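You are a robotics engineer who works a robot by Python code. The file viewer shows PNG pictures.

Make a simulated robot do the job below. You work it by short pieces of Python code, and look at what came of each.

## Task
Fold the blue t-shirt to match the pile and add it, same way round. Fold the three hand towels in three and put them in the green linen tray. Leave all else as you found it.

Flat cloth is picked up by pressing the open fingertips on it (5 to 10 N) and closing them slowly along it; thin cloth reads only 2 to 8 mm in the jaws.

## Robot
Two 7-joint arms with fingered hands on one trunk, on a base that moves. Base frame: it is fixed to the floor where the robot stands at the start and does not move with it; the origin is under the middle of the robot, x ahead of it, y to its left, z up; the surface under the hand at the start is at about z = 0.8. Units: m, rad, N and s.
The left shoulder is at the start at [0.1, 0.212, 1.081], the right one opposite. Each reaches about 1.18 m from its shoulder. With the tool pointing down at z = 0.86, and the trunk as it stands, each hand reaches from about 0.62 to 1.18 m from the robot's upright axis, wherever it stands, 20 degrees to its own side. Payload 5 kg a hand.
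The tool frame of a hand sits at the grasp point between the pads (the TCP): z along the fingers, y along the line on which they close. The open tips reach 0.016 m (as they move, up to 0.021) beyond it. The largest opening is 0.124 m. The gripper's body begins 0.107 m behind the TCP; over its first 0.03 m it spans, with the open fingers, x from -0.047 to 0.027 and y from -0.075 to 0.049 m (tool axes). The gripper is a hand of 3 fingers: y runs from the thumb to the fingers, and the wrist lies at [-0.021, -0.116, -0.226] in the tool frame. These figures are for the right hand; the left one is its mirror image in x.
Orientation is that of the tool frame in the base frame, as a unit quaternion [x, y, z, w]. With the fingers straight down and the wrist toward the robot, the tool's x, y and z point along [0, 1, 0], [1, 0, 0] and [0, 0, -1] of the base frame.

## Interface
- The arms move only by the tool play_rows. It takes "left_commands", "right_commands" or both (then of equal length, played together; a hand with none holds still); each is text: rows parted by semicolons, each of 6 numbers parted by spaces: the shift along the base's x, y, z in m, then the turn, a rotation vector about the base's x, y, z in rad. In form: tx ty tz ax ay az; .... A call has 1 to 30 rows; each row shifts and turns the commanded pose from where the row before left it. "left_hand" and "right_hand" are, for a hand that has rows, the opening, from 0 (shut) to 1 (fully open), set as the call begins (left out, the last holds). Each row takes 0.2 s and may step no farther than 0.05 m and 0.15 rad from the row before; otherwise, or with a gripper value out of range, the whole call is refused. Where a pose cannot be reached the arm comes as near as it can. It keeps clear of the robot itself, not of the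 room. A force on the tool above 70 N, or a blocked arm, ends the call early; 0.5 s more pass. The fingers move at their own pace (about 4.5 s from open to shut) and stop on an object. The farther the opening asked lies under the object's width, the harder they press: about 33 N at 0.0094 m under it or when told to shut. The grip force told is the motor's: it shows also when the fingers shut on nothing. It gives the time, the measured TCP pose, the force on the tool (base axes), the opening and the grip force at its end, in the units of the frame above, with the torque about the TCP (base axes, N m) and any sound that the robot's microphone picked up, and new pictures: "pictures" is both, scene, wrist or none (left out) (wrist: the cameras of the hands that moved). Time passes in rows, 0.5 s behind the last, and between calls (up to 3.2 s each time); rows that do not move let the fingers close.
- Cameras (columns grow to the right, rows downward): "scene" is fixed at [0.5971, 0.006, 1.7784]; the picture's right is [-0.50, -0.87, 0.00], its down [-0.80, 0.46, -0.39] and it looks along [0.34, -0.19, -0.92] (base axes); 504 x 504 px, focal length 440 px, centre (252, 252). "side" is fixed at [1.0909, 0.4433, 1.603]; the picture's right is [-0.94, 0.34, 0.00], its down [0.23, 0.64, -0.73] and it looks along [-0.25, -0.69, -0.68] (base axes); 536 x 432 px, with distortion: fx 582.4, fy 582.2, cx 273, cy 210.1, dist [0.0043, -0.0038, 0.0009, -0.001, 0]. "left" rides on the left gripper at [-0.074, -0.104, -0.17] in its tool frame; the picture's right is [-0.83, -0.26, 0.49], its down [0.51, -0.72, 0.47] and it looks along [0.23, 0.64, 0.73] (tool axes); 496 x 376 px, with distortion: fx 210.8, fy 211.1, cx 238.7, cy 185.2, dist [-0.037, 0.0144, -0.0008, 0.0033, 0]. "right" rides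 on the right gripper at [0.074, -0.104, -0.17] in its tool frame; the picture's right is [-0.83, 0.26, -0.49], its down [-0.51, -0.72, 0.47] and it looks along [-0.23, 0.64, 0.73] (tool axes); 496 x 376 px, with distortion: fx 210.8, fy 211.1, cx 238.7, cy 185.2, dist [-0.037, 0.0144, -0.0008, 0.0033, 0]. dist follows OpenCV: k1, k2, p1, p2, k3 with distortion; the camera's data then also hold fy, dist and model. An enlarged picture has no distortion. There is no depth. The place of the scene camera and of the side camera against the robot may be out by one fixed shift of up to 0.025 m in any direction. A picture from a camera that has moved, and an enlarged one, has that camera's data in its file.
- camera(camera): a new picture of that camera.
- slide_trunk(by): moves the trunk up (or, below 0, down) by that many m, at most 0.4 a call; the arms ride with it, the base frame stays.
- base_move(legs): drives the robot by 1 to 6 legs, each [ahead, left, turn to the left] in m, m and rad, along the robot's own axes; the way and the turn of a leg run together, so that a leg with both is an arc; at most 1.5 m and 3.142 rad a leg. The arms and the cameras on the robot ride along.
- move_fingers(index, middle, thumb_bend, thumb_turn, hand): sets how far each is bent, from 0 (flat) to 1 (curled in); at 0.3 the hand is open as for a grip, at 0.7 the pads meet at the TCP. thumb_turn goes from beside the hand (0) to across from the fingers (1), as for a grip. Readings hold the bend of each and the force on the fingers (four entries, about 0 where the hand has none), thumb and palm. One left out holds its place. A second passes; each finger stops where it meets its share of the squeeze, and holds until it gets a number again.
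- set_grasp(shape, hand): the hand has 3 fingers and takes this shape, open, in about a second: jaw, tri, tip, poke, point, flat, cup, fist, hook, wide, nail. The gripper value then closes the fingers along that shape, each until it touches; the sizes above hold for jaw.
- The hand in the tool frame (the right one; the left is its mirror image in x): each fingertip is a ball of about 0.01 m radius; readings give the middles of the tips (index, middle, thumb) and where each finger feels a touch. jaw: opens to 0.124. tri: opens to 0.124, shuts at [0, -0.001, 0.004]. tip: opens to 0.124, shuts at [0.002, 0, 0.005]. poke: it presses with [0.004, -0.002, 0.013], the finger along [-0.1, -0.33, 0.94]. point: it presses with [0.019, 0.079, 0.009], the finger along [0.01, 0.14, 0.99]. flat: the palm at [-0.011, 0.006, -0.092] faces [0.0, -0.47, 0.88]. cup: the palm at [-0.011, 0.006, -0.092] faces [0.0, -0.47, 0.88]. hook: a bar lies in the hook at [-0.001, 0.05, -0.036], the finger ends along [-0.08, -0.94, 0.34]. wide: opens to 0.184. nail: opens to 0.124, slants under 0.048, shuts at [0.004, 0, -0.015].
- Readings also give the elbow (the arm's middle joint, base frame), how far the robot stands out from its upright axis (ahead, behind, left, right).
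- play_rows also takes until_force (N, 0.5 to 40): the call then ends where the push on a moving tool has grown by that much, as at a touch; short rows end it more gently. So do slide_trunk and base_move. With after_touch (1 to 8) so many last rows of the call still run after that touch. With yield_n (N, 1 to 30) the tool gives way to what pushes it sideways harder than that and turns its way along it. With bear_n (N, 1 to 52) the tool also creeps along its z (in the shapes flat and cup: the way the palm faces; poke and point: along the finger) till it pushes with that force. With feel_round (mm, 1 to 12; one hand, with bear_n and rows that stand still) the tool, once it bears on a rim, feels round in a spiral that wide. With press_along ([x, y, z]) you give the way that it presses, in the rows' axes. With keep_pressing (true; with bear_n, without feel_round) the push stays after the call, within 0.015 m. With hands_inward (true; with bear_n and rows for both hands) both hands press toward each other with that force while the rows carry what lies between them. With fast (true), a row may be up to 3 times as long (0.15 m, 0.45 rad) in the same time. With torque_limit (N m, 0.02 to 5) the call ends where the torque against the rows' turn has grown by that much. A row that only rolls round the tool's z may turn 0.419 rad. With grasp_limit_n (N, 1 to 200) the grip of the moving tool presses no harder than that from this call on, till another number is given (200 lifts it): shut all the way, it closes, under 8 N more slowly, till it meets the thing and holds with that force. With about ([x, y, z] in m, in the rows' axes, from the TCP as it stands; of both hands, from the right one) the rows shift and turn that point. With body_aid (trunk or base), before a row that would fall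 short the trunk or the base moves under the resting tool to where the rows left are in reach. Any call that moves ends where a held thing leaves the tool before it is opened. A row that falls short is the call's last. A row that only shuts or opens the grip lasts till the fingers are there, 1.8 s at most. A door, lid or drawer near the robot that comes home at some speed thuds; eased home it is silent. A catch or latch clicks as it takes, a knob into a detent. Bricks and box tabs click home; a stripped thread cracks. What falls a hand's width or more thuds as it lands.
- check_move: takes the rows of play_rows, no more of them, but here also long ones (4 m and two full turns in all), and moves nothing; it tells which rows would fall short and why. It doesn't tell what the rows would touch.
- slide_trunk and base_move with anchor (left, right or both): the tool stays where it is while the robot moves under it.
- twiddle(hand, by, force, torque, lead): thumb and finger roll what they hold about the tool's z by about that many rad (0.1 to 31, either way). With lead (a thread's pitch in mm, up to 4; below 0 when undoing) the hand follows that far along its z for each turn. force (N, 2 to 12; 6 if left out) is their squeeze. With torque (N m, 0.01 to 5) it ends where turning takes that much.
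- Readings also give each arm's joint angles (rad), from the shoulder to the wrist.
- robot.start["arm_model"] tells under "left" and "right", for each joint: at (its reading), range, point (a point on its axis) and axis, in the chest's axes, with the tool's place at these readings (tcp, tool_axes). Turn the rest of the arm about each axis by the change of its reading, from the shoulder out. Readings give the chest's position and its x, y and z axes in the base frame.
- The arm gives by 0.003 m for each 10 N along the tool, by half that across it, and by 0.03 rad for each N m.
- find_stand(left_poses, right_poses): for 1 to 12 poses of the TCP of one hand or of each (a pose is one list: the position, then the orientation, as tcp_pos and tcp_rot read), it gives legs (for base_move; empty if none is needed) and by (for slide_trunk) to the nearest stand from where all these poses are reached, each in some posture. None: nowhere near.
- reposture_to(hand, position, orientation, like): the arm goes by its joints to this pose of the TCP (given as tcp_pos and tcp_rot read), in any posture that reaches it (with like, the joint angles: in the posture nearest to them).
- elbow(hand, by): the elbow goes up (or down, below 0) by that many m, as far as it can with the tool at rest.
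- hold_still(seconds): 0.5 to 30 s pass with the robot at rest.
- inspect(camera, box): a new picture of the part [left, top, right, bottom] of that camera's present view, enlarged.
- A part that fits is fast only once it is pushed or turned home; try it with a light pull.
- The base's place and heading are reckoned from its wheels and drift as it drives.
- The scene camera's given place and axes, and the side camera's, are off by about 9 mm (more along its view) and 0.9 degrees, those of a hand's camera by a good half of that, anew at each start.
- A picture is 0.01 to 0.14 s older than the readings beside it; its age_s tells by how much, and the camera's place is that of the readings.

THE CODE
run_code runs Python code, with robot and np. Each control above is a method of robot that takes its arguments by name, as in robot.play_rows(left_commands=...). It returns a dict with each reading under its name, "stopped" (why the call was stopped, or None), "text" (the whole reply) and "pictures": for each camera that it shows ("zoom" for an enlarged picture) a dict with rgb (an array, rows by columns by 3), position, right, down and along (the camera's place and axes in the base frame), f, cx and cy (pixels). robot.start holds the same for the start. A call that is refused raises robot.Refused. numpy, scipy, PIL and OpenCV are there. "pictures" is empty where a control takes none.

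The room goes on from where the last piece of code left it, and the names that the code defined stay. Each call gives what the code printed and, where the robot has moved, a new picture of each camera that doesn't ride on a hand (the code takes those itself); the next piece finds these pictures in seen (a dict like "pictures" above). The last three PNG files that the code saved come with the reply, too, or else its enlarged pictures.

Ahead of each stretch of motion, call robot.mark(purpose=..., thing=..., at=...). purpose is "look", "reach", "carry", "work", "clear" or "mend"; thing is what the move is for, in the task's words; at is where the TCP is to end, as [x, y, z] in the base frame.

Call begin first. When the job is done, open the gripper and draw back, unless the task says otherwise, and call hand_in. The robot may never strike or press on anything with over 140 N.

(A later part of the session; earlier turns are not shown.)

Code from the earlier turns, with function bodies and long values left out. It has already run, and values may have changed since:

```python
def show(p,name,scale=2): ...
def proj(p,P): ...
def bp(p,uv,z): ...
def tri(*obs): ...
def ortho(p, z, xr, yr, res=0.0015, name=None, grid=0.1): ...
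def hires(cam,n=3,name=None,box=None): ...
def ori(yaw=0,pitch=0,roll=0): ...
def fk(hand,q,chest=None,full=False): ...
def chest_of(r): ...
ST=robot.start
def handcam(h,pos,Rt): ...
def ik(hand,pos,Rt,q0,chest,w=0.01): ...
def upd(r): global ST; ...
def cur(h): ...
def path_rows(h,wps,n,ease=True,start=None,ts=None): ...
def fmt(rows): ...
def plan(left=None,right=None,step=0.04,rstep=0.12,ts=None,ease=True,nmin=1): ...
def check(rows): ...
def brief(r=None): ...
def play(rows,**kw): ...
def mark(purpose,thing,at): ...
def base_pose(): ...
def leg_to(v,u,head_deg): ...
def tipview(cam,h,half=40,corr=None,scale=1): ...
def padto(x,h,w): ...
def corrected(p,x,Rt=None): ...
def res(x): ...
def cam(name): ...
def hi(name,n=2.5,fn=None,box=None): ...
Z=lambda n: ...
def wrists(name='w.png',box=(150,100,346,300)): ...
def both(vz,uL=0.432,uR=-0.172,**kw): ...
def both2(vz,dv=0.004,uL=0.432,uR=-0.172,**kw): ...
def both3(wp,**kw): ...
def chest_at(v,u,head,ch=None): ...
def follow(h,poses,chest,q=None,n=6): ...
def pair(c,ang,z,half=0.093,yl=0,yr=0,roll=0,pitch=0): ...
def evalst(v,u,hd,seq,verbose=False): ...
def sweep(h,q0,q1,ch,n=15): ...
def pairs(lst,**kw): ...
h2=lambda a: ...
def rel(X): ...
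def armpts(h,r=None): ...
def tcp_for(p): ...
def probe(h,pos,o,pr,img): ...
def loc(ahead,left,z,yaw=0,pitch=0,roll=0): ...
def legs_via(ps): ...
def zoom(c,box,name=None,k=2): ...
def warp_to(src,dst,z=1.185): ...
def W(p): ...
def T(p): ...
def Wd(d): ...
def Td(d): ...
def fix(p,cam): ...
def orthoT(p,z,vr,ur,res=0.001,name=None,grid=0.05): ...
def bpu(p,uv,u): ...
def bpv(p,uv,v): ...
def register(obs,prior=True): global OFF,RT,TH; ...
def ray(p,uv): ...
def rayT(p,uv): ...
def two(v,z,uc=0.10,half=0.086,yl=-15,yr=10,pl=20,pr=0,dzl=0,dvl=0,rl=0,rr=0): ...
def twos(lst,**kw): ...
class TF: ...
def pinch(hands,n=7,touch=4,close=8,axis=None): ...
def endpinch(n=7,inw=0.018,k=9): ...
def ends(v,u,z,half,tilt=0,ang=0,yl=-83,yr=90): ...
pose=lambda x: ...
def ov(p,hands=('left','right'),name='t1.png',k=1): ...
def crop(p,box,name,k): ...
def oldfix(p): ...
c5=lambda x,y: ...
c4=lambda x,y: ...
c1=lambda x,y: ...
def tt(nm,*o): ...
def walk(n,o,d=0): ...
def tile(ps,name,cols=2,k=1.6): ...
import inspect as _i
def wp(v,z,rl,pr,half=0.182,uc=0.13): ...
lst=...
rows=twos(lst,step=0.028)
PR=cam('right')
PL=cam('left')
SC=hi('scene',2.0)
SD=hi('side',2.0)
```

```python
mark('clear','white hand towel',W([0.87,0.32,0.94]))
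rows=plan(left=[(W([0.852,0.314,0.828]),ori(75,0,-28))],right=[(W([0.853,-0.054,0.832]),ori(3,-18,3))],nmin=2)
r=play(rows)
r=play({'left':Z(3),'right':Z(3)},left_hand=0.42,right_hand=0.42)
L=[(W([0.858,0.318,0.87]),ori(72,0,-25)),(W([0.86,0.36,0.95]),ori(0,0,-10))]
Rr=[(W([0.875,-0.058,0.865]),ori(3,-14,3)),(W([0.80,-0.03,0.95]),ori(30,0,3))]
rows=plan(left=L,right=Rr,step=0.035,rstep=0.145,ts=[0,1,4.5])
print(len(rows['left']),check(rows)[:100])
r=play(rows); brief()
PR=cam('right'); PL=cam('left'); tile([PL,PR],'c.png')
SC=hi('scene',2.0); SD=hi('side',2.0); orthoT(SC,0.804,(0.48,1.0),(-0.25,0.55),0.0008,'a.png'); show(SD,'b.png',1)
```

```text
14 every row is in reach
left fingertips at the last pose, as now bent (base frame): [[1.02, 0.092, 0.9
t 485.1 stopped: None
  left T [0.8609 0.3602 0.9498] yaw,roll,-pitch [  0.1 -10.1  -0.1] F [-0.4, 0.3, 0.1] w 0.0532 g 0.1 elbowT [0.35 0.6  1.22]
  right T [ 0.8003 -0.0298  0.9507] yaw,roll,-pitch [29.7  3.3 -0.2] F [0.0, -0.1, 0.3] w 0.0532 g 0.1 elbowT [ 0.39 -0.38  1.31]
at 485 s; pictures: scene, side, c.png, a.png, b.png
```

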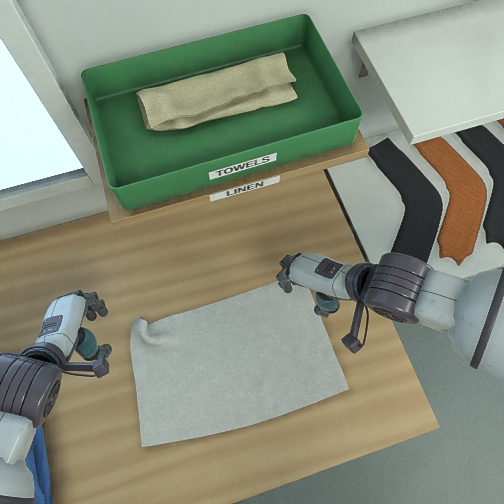

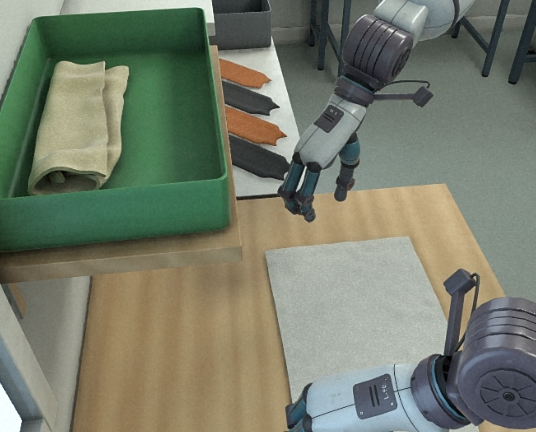

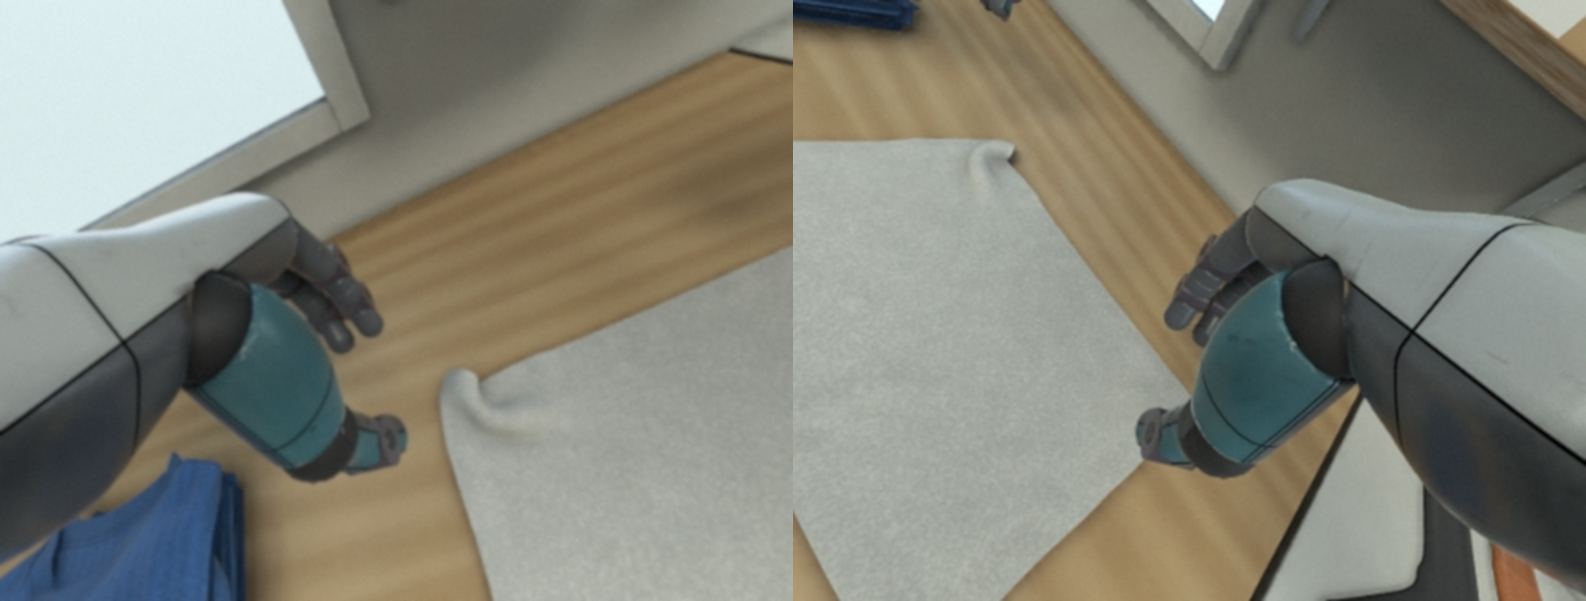

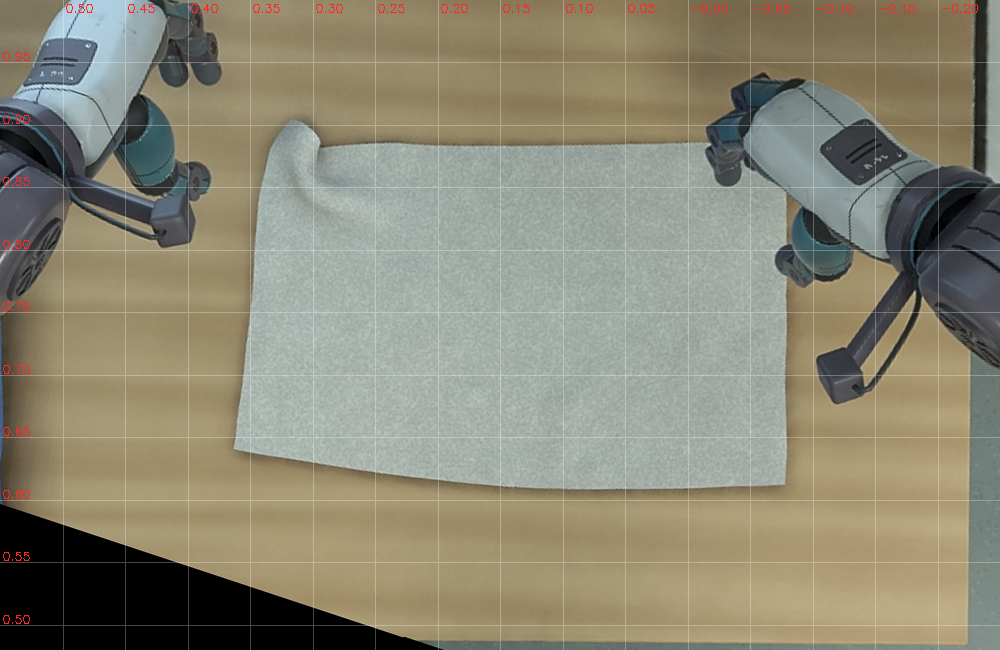

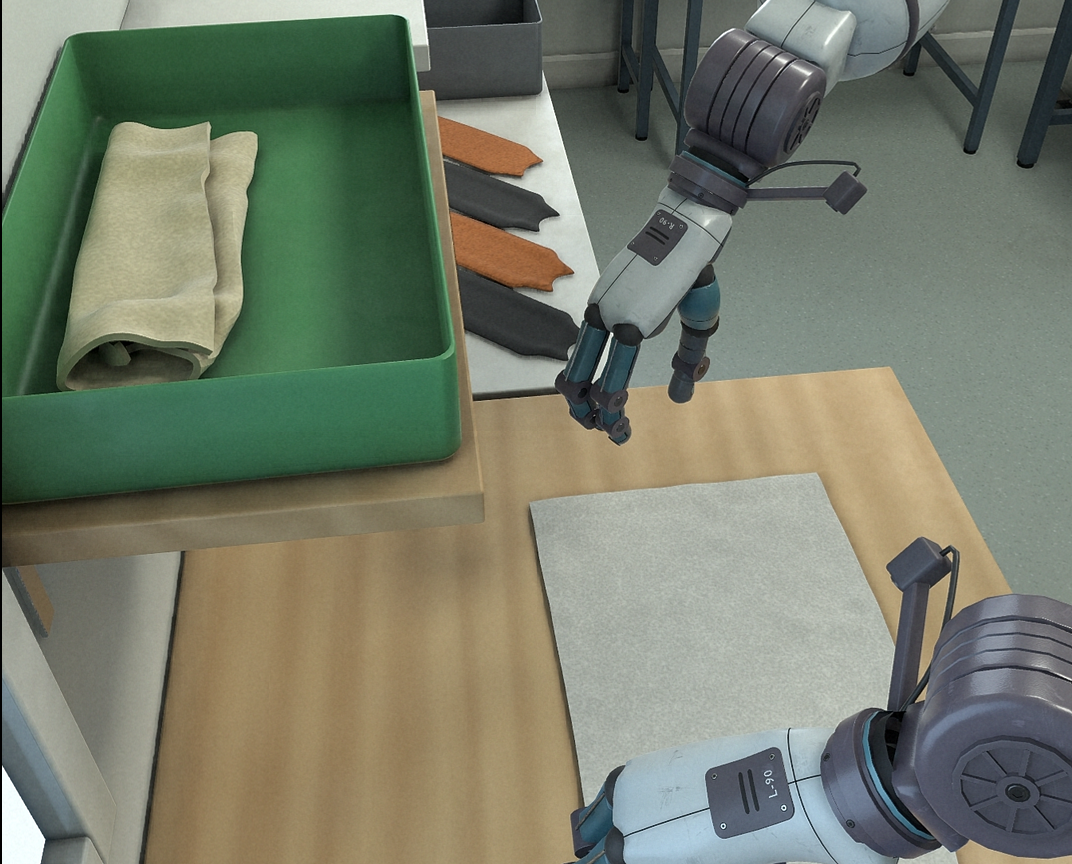

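```python
L=[(W([0.853,0.315,0.89]),ori(-85,0,-3)),(W([0.852,0.303,0.826]),ori(-96,0,0))]
Rr=[(W([0.68,0.30,0.89]),ori(80,0,0)),(W([0.672,0.322,0.824]),ori(84,0,0))]
rows=plan(left=L,right=Rr,step=0.04,rstep=0.14,ts=[0,4,5])
print(len(rows['left']),check(rows))
L2=L+[(W([0.85,0.22,0.92]),ori(-92,-20,0)),(W([0.845,0.135,0.85]),ori(-90,-45,0))]
R2=Rr+[(W([0.66,0.23,0.92]),ori(88,20,0)),(W([0.648,0.135,0.85]),ori(90,45,0))]
rows2=plan(left=L2,right=R2,step=0.04,rstep=0.14,ts=[0,4,5,7,9])
print(len(rows2['left']),check(rows2))
```

```text
19 left hand would fall short: row 17, 18 (row 17: the arm is stretched; short by 0.016 m and 0.035 rad; the last pose is in reach with the trunk moved by -0.05 m; with body_aid the robot looks for a place from which the rows are in reach)
left fingertips at the last pose, as now bent (base frame): [[0.942, 0.028, 0.821], [0.965, 0.019, 0.821], [0.978, 0.093, 0.823]]
right fingertips at the last pose, as now bent (base frame): [[0.802, 0.162, 0.818], [0.823, 0.153, 0.818], [0.782, 0.091, 0.821]]
32 left hand would fall short: row 8, 9, 16 (row 8: the arm is stretched; short by 0.005 m and 0.017 rad; the last pose is in reach with the trunk moved by -0.05 m; with body_aid the robot looks for a place from which the rows are in reach)
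left fingertips at the last pose, as now bent (base frame): [[0.896, -0.12, 0.821], [0.92, -0.127, 0.821], [0.919, -0.074, 0.874]]
right fingertips at the last pose, as now bent (base frame): [[0.722, -0.018, 0.871], [0.744, -0.024, 0.871], [0.715, -0.071, 0.821]]
at 485 s; pictures: scene, side
```

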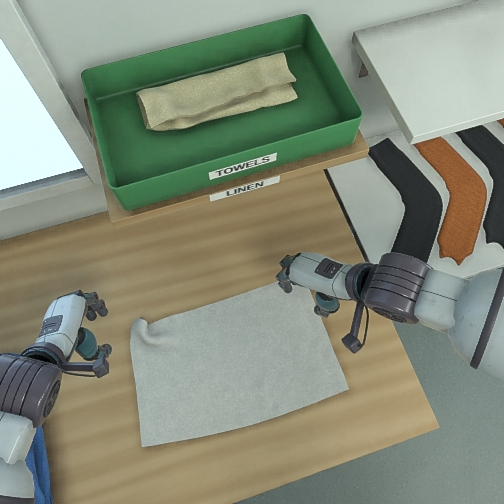

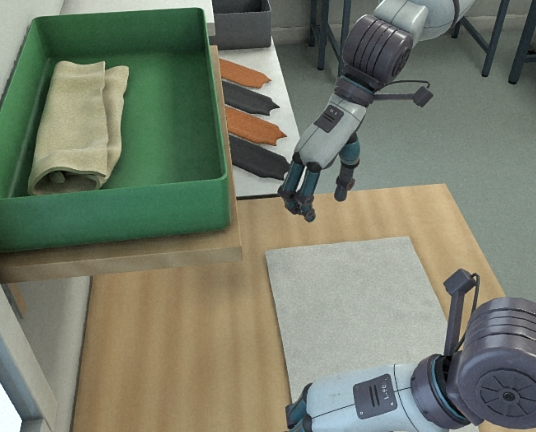

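```python
print(base_pose(), ST['stands out'])
bp_=base_pose()
mark('reach','white hand towel',W([0.852,0.303,0.826]))
r=upd(robot.base_move(legs=[[0.09,0,0]],anchor='both')); brief(); print(base_pose())
SC=hi('scene',2.0); orthoT(SC,0.804,(0.48,1.0),(-0.25,0.55),0.0008,'a.png')
L=[(W([0.853,0.315,0.89]),ori(-85,0,-3)),(W([0.852,0.303,0.826]),ori(-96,0,0))]
Rr=[(W([0.68,0.30,0.89]),ori(80,0,0)),(W([0.672,0.322,0.824]),ori(84,0,0))]
L2=L+[(W([0.85,0.22,0.92]),ori(-92,-20,0)),(W([0.845,0.135,0.85]),ori(-90,-45,0))]
R2=Rr+[(W([0.66,0.23,0.92]),ori(88,20,0)),(W([0.648,0.135,0.85]),ori(90,45,0))]
rows2=plan(left=L2,right=R2,step=0.04,rstep=0.14,ts=[0,4,5,7,9])
print(len(rows2['left']),check(rows2))
```

```text
(array([-0.0736,  0.078 ]), np.float64(-0.7698313657152017)) [1.01, 0.26, 0.61, 0.55]
t 487.8 stopped: None
  left T [0.8587 0.3612 0.9502] yaw,roll,-pitch [  0.2 -10.1  -0.1] F [-0.6, 0.3, -0.1] w 0.0532 g 0.0 elbowT [0.38 0.66 1.23]
  right T [ 0.7994 -0.0289  0.951 ] yaw,roll,-pitch [29.8  3.2 -0.2] F [-0.2, 0.0, 0.2] w 0.0532 g 0.1 elbowT [ 0.45 -0.43  1.33]
(array([0.0152, 0.0806]), np.float64(-0.6552398066890369))
32 every row is in reach
left fingertips at the last pose, as now bent (base frame): [[0.897, -0.12, 0.821], [0.922, -0.127, 0.821], [0.92, -0.074, 0.874]]
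right fingertips at the last pose, as now bent (base frame): [[0.722, -0.018, 0.871], [0.744, -0.024, 0.871], [0.715, -0.071, 0.821]]
at 488 s; pictures: scene, side, a.png
```

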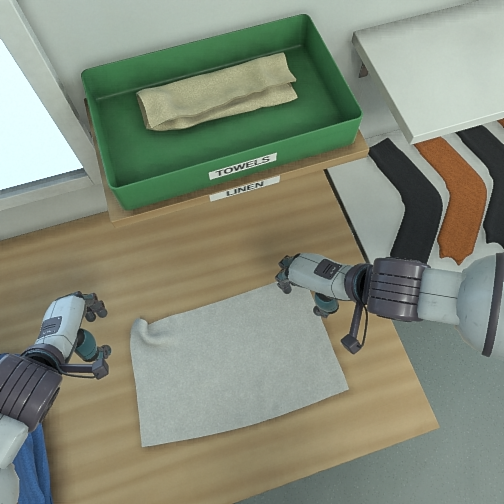

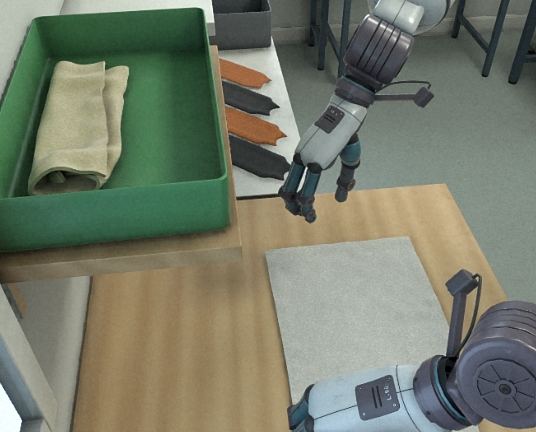

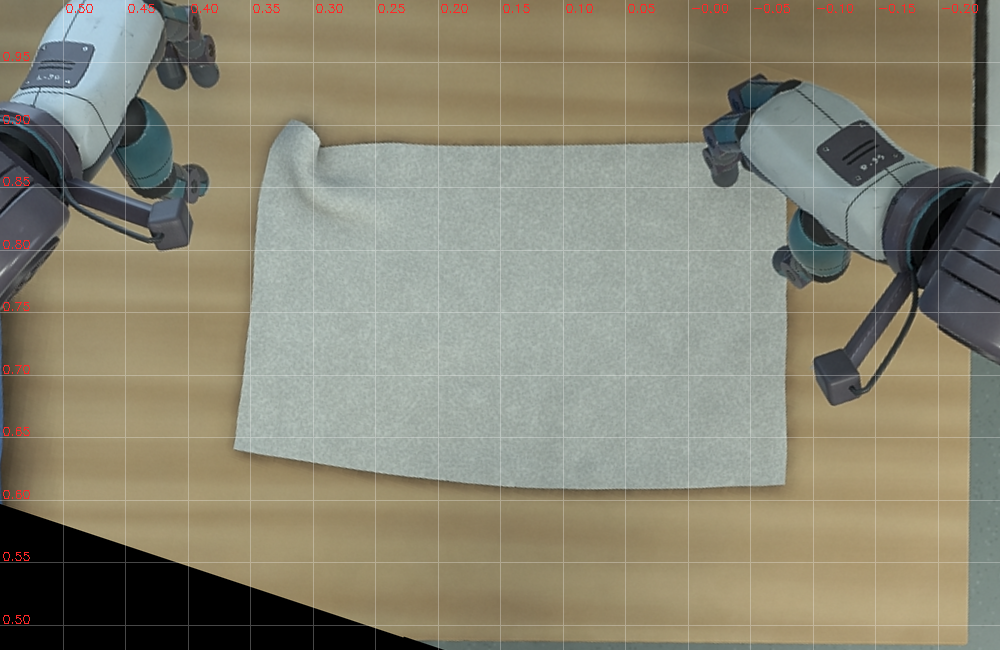

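```python
rows=plan(left=L,right=Rr,step=0.04,rstep=0.14,ts=[0,4,5])
r=play(rows); brief()
PR=cam('right'); PL=cam('left'); tile([PL,PR],'c.png')
zs=zoom('scene',(90,290,270,470)); ov(zs,name='b.png',k=2)
```

```text
t 492.0 stopped: None
  left T [0.8528 0.3024 0.8254] yaw,roll,-pitch [-95.7  -0.3  -0.1] F [-0.3, 0.2, 0.2] w 0.0532 g 0.2 elbowT [0.47 0.53 1.14]
  right T [0.6726 0.3225 0.8241] yaw,roll,-pitch [84.1  0.1  0.2] F [-0.3, 0.2, 0.3] w 0.0532 g 0.1 elbowT [ 0.55 -0.18  1.22]
at 492 s; pictures: scene, side, c.png, b.png
```

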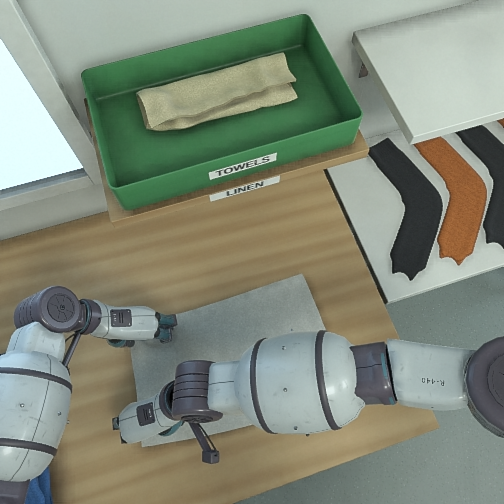

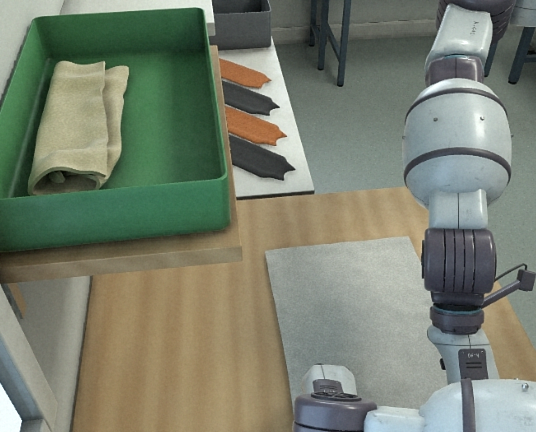

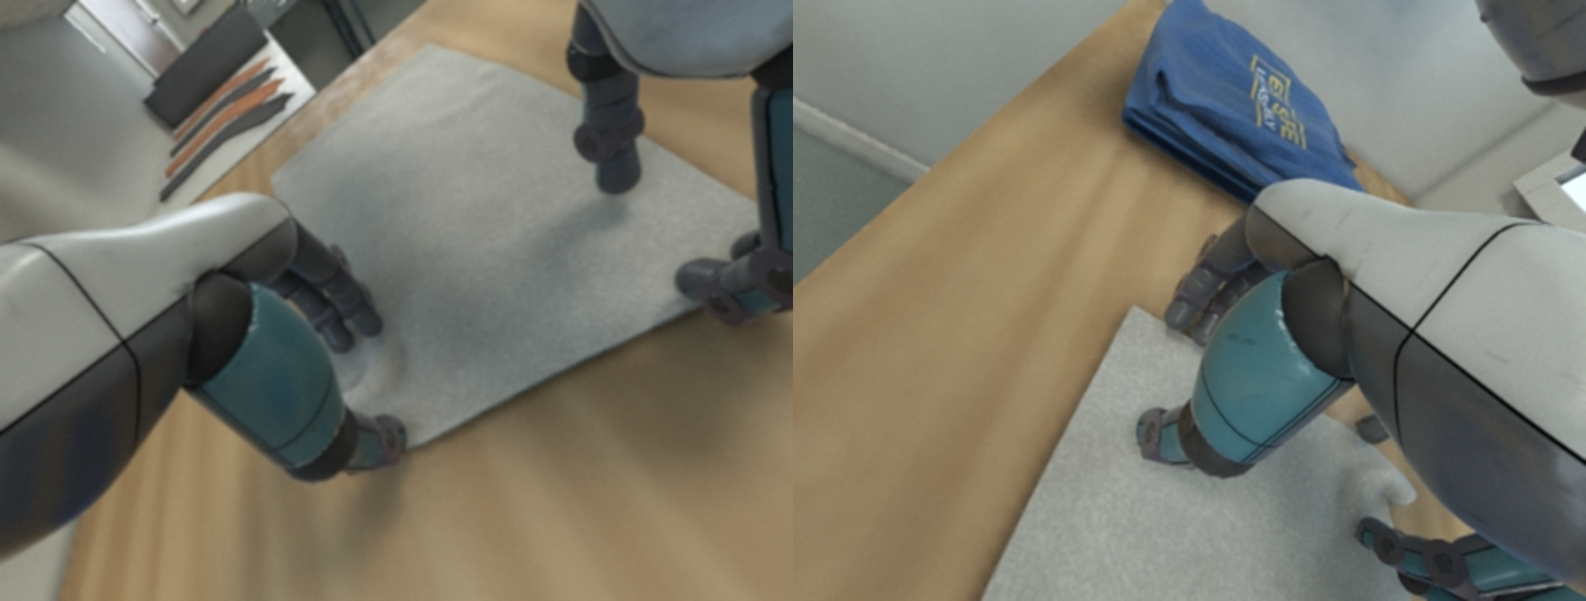

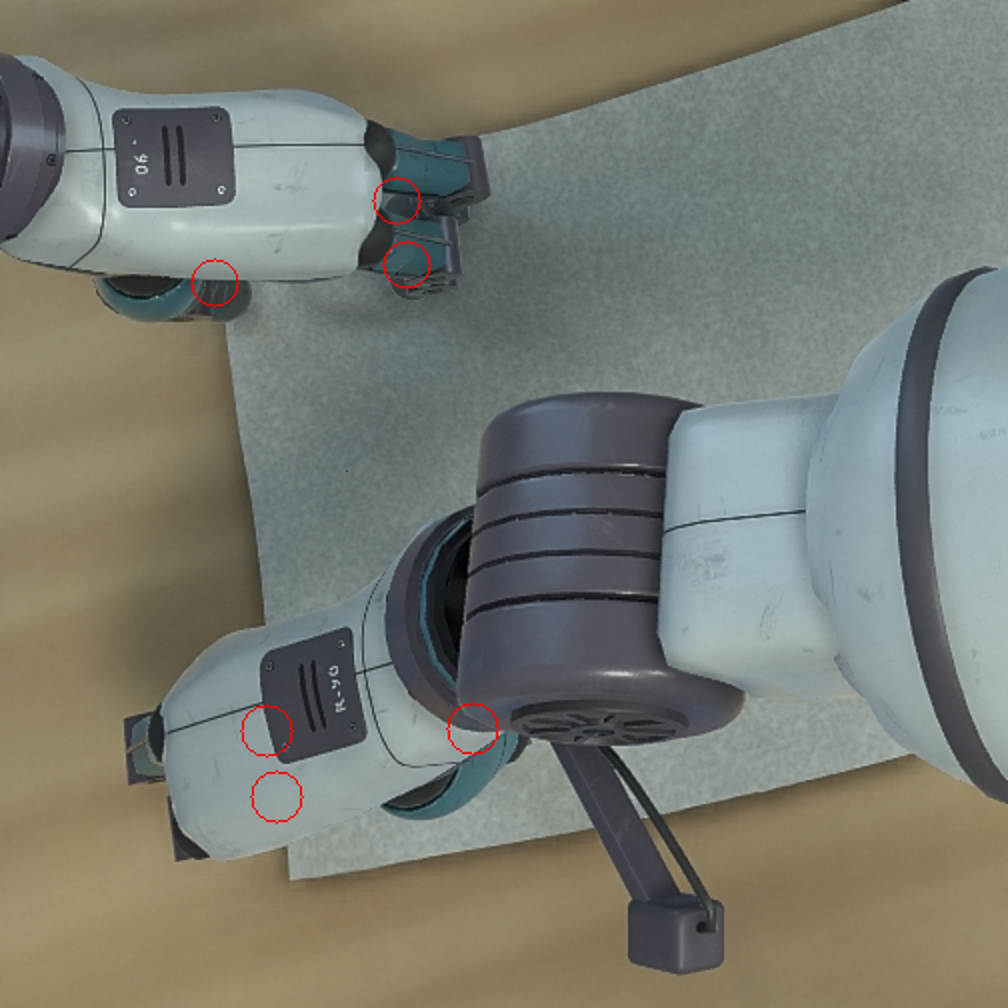

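```python
r=pinch(('left','right'),n=7)
PR=cam('right'); PL=cam('left'); tile([PL,PR],'c.png')
SC=hi('scene',2.0); orthoT(SC,0.804,(0.48,1.0),(-0.25,0.55),0.0008,'a.png')
```

```text
touch [('left', array([0.8522, 0.3027, 0.8162]), [0.1, 0.2, 3.0]), ('right', array([0.6719, 0.3223, 0.8144]), [0.4, -0.5, 4.0])]
touch [('left', array([0.8524, 0.3029, 0.8163]), [0.0, 0.2, 7.5]), ('right', array([0.6718, 0.3222, 0.8147]), [0.3, -0.8, 6.9])]
pinch [('left', array([0.8522, 0.303 , 0.8159]), [-4.1, 1.8, 8.9], 0.0, 33.6, [0.69, 0.71, 0.69, 1.0]), ('right', array([0.6731, 0.3222, 0.8152]), [3.3, -2.9, 7.5], 0.0, 33.1, [0.7, 0.7, 0.69, 1.0])]
at 499 s; pictures: scene, side, c.png, a.png
```

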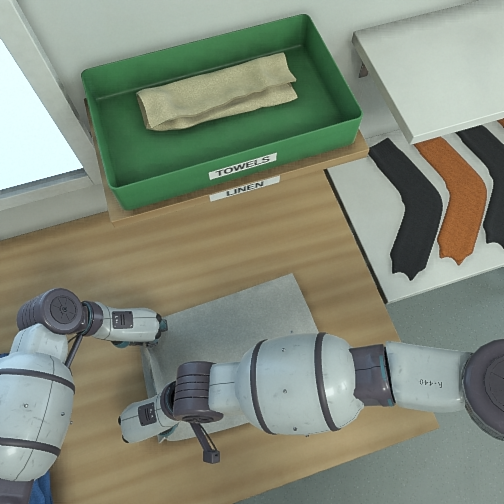

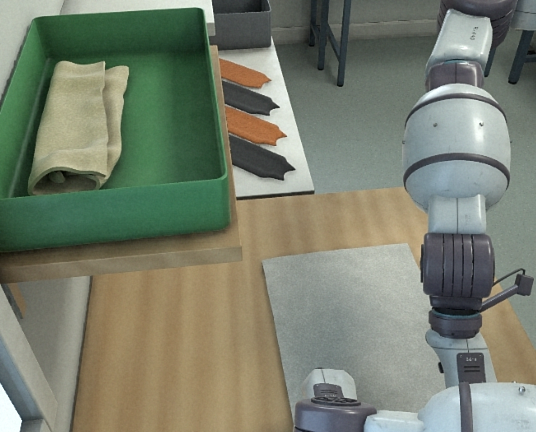

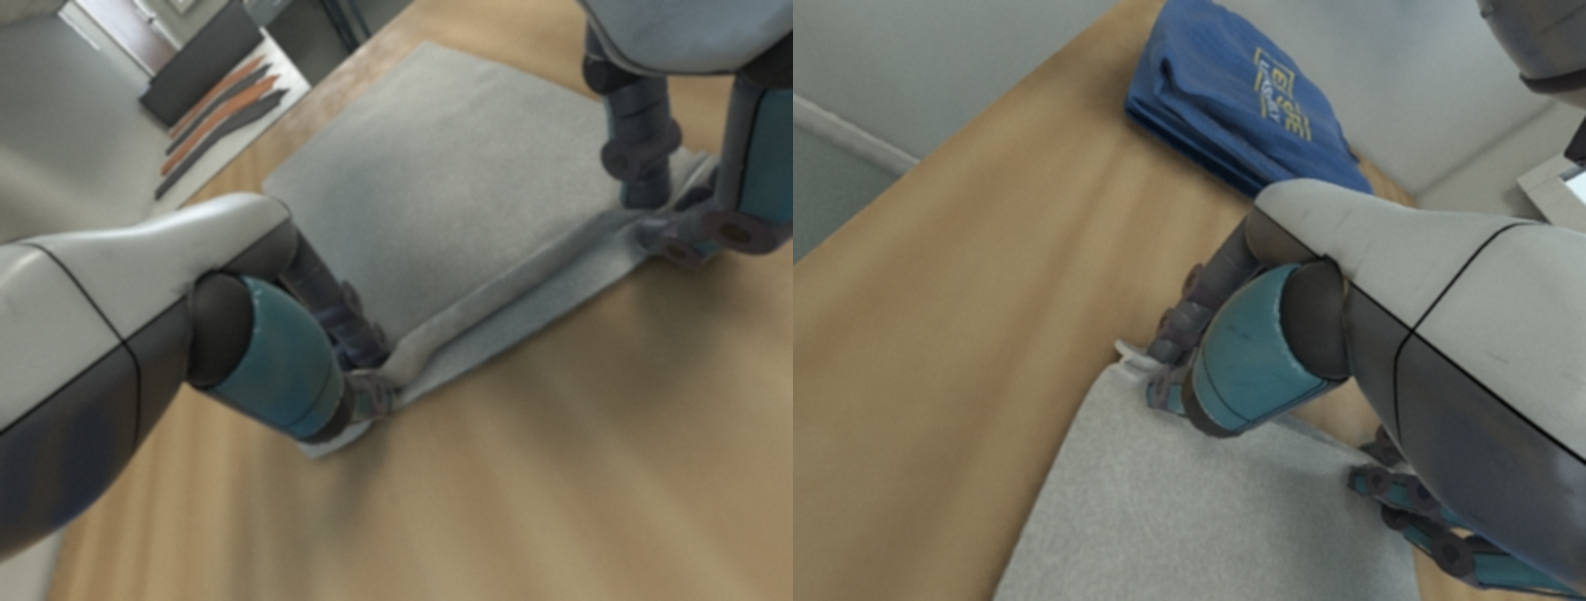

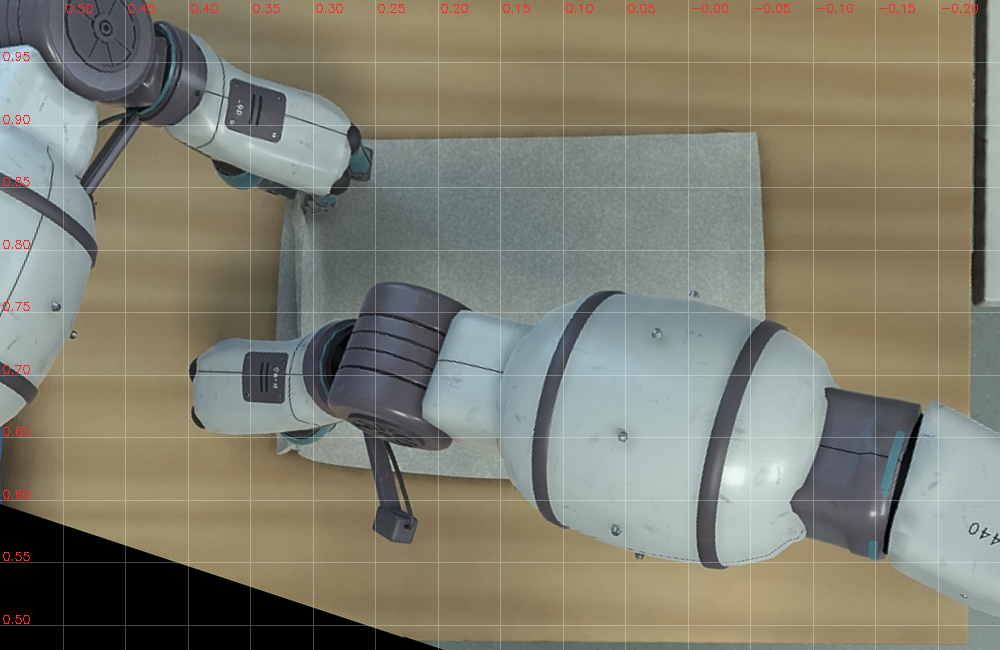

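```python
L=[(W([0.85,0.296,0.845]),ori(-95,-8,0)),(W([0.845,0.25,0.870]),ori(-93,-25,0)),(W([0.839,0.205,0.858]),ori(-91,-42,0)),(W([0.838,0.19,0.849]),ori(-90,-48,0))]
Rr=[(W([0.669,0.307,0.85]),ori(85,8,0)),(W([0.662,0.245,0.878]),ori(87,25,0)),(W([0.655,0.19,0.861]),ori(89,42,0)),(W([0.653,0.172,0.849]),ori(90,48,0))]
rows=plan(left=L,right=Rr,step=0.022,rstep=0.11,ts=[0,1,2.6,4,4.6])
print(len(rows['left']),check(rows)[:200])
mark('work','white hand towel',W([0.653,0.172,0.849]))
r=play(rows); brief()
PR=cam('right'); PL=cam('left'); tile([PL,PR],'c.png')
SC=hi('scene',2.0); orthoT(SC,0.815,(0.48,1.0),(-0.25,0.55),0.0008,'a.png')
```

```text
13 every row is in reach
left fingertips at the last pose, as now bent (base frame): [[0.911, -0.044, 0.838], [0.934, -0.05, 0.839], [0.924, -0.034, 0.853]]
right fingertips at the last pose, as now bent
t 501.7 stopped: None
  left T [0.8385 0.1896 0.8445] yaw,roll,-pitch [-89.9   0.   47.9] F [-3.4, 0.5, -0.7] w 0.0 g 33.1 elbowT [0.54 0.38 1.2 ]
  right T [0.6531 0.1713 0.8457] yaw,roll,-pitch [ 90.1  -0.4 -48.2] F [2.9, -0.6, 0.8] w 0.0 g 32.9 elbowT [ 0.35 -0.37  0.97]
at 502 s; pictures: scene, side, c.png, a.png
```

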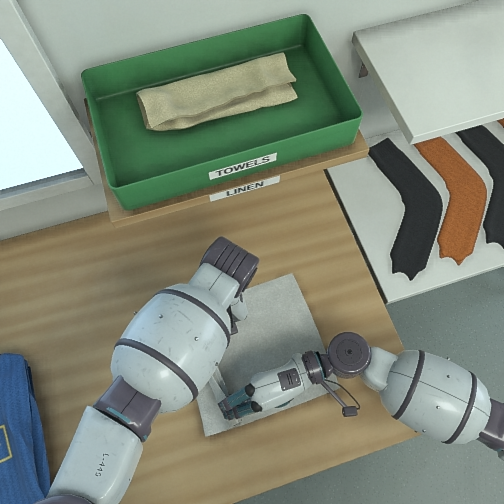

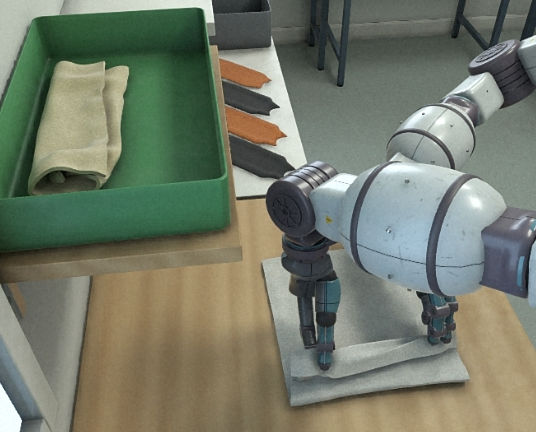

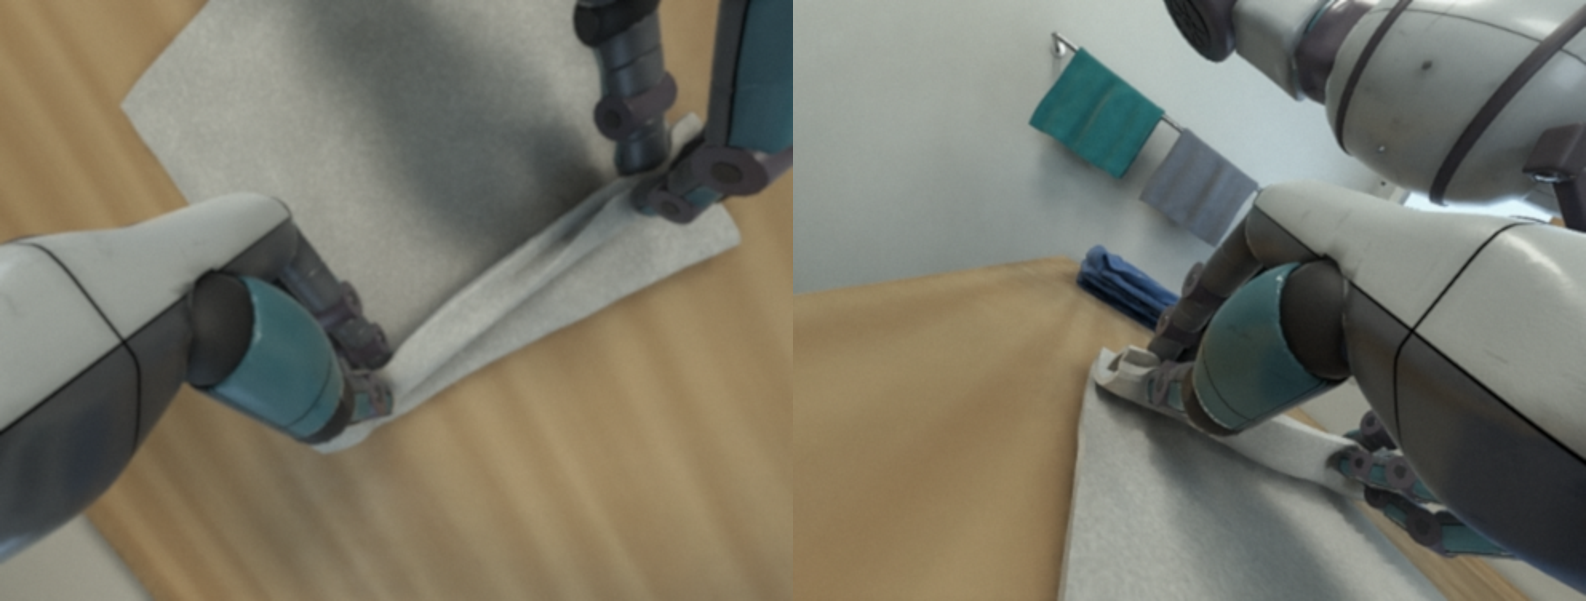

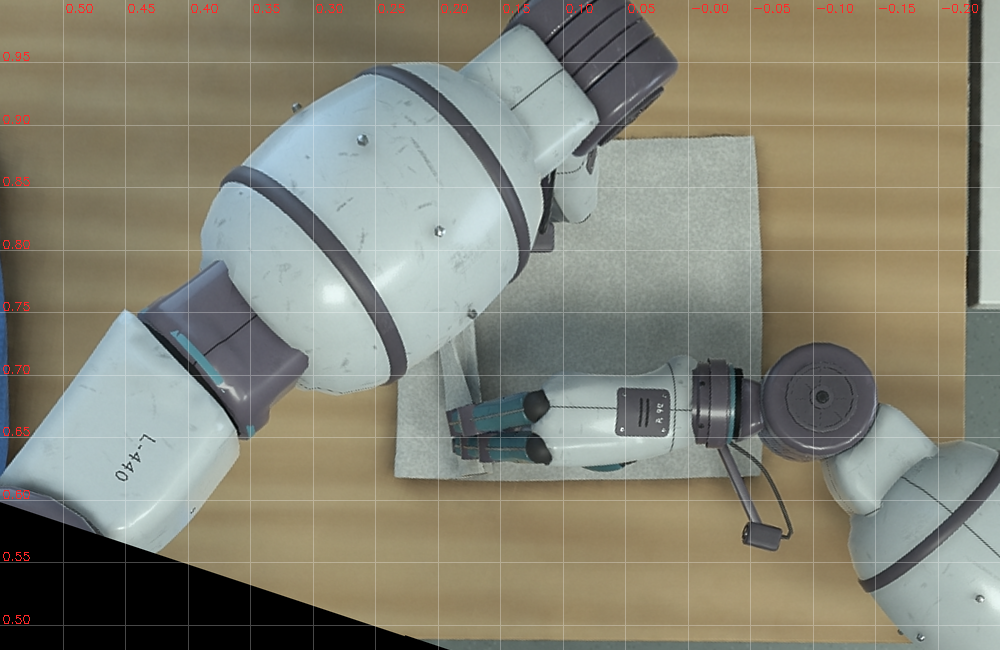

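```python
SD=hi('side',2.0); orthoT(SD,0.812,(0.55,0.95),(-0.15,0.35),0.0005,'a.png'); zoom('side',(270,300,490,432),'b.png')
```

```text
at 502 s; pictures: a.png, b.png
```

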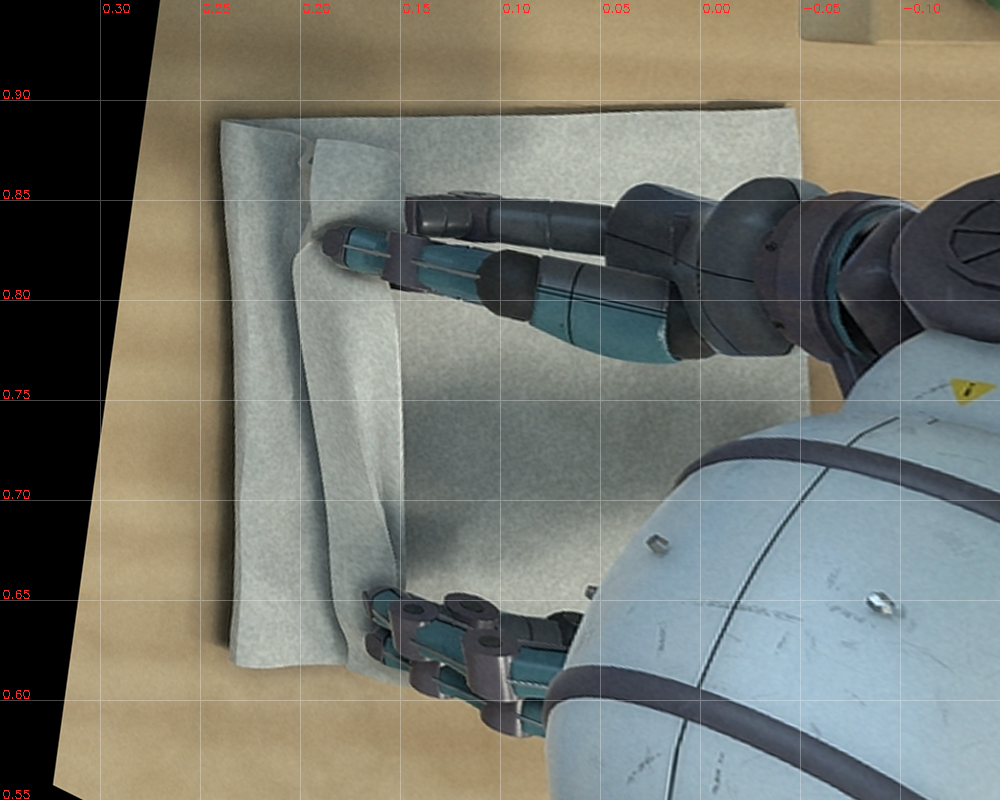

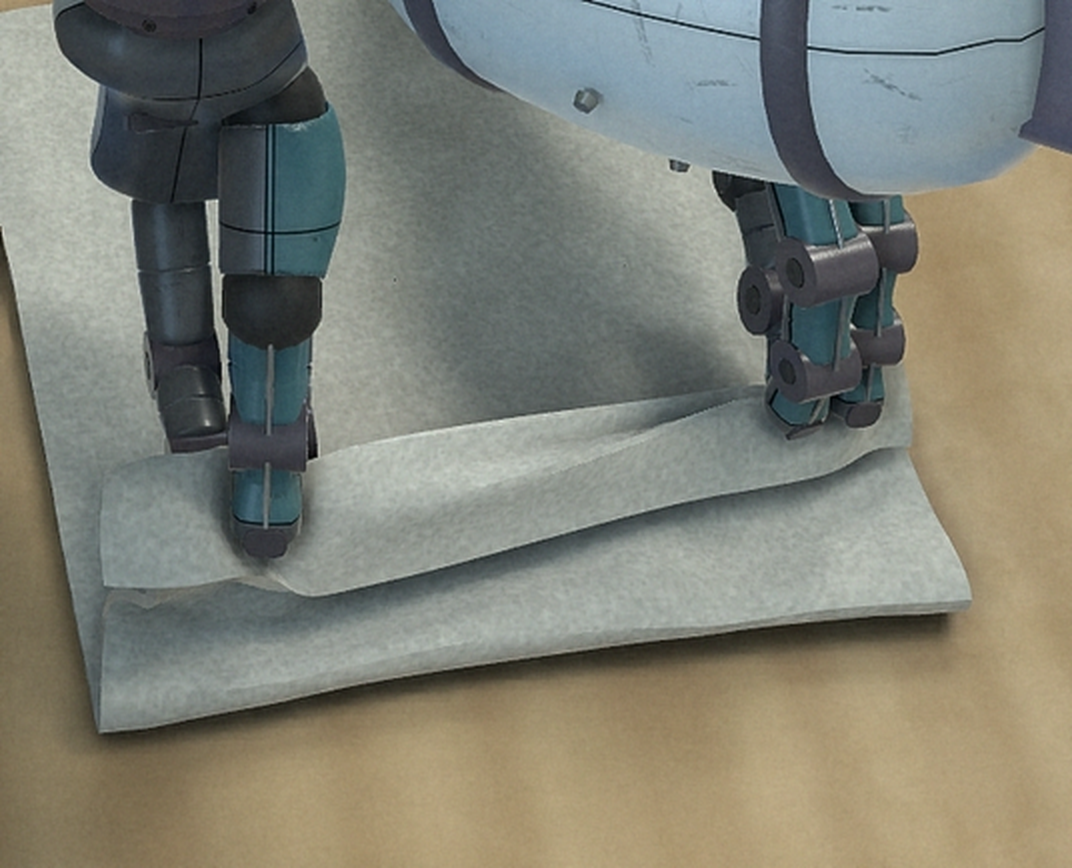

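```python
mark('clear','white hand towel',W([0.65,0.0,0.88]))
r=play({'left':Z(3),'right':Z(3)},left_hand=0.42,right_hand=0.42)
L=[(W([0.838,0.16,0.862]),ori(-90,-46,0)),(W([0.842,0.10,0.90]),ori(-90,-28,0)),(W([0.85,0.0,0.885]),ori(-90,-4,0))]
Rr=[(W([0.653,0.142,0.863]),ori(90,46,0)),(W([0.653,0.085,0.90]),ori(90,28,0)),(W([0.655,-0.005,0.885]),ori(90,4,0))]
rows=plan(left=L,right=Rr,step=0.025,rstep=0.11,ts=[0,1.2,2.8,4.8])
print(len(rows['left']),check(rows)[:200])
r=play(rows); brief()
PR=cam('right'); PL=cam('left'); tile([PL,PR],'c.png')
SD=hi('side',2.0); orthoT(SD,0.812,(0.55,0.95),(-0.15,0.35),0.0005,'a.png'); zoom('side',(250,240,500,432),'b.png')
```

```text
13 every row is in reach
left fingertips at the last pose, as now bent (base frame): [[0.861, -0.264, 0.877], [0.885, -0.271, 0.878], [0.889, -0.197, 0.884]]
right fingertips at the last pose, as now ben
t 506.5 stopped: None
  left T [0.8497 0.0004 0.8847] yaw,roll,-pitch [-89.8  -0.    4.5] F [-0.6, 0.3, -0.4] w 0.0528 g 0.1 elbowT [0.53 0.38 1.16]
  right T [ 0.6548 -0.0058  0.8849] yaw,roll,-pitch [90.   0.1 -4.1] F [0.2, 0.1, 0.3] w 0.0528 g 0.0 elbowT [ 0.39 -0.47  1.17]
at 507 s; pictures: scene, side, c.png, a.png, b.png
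```

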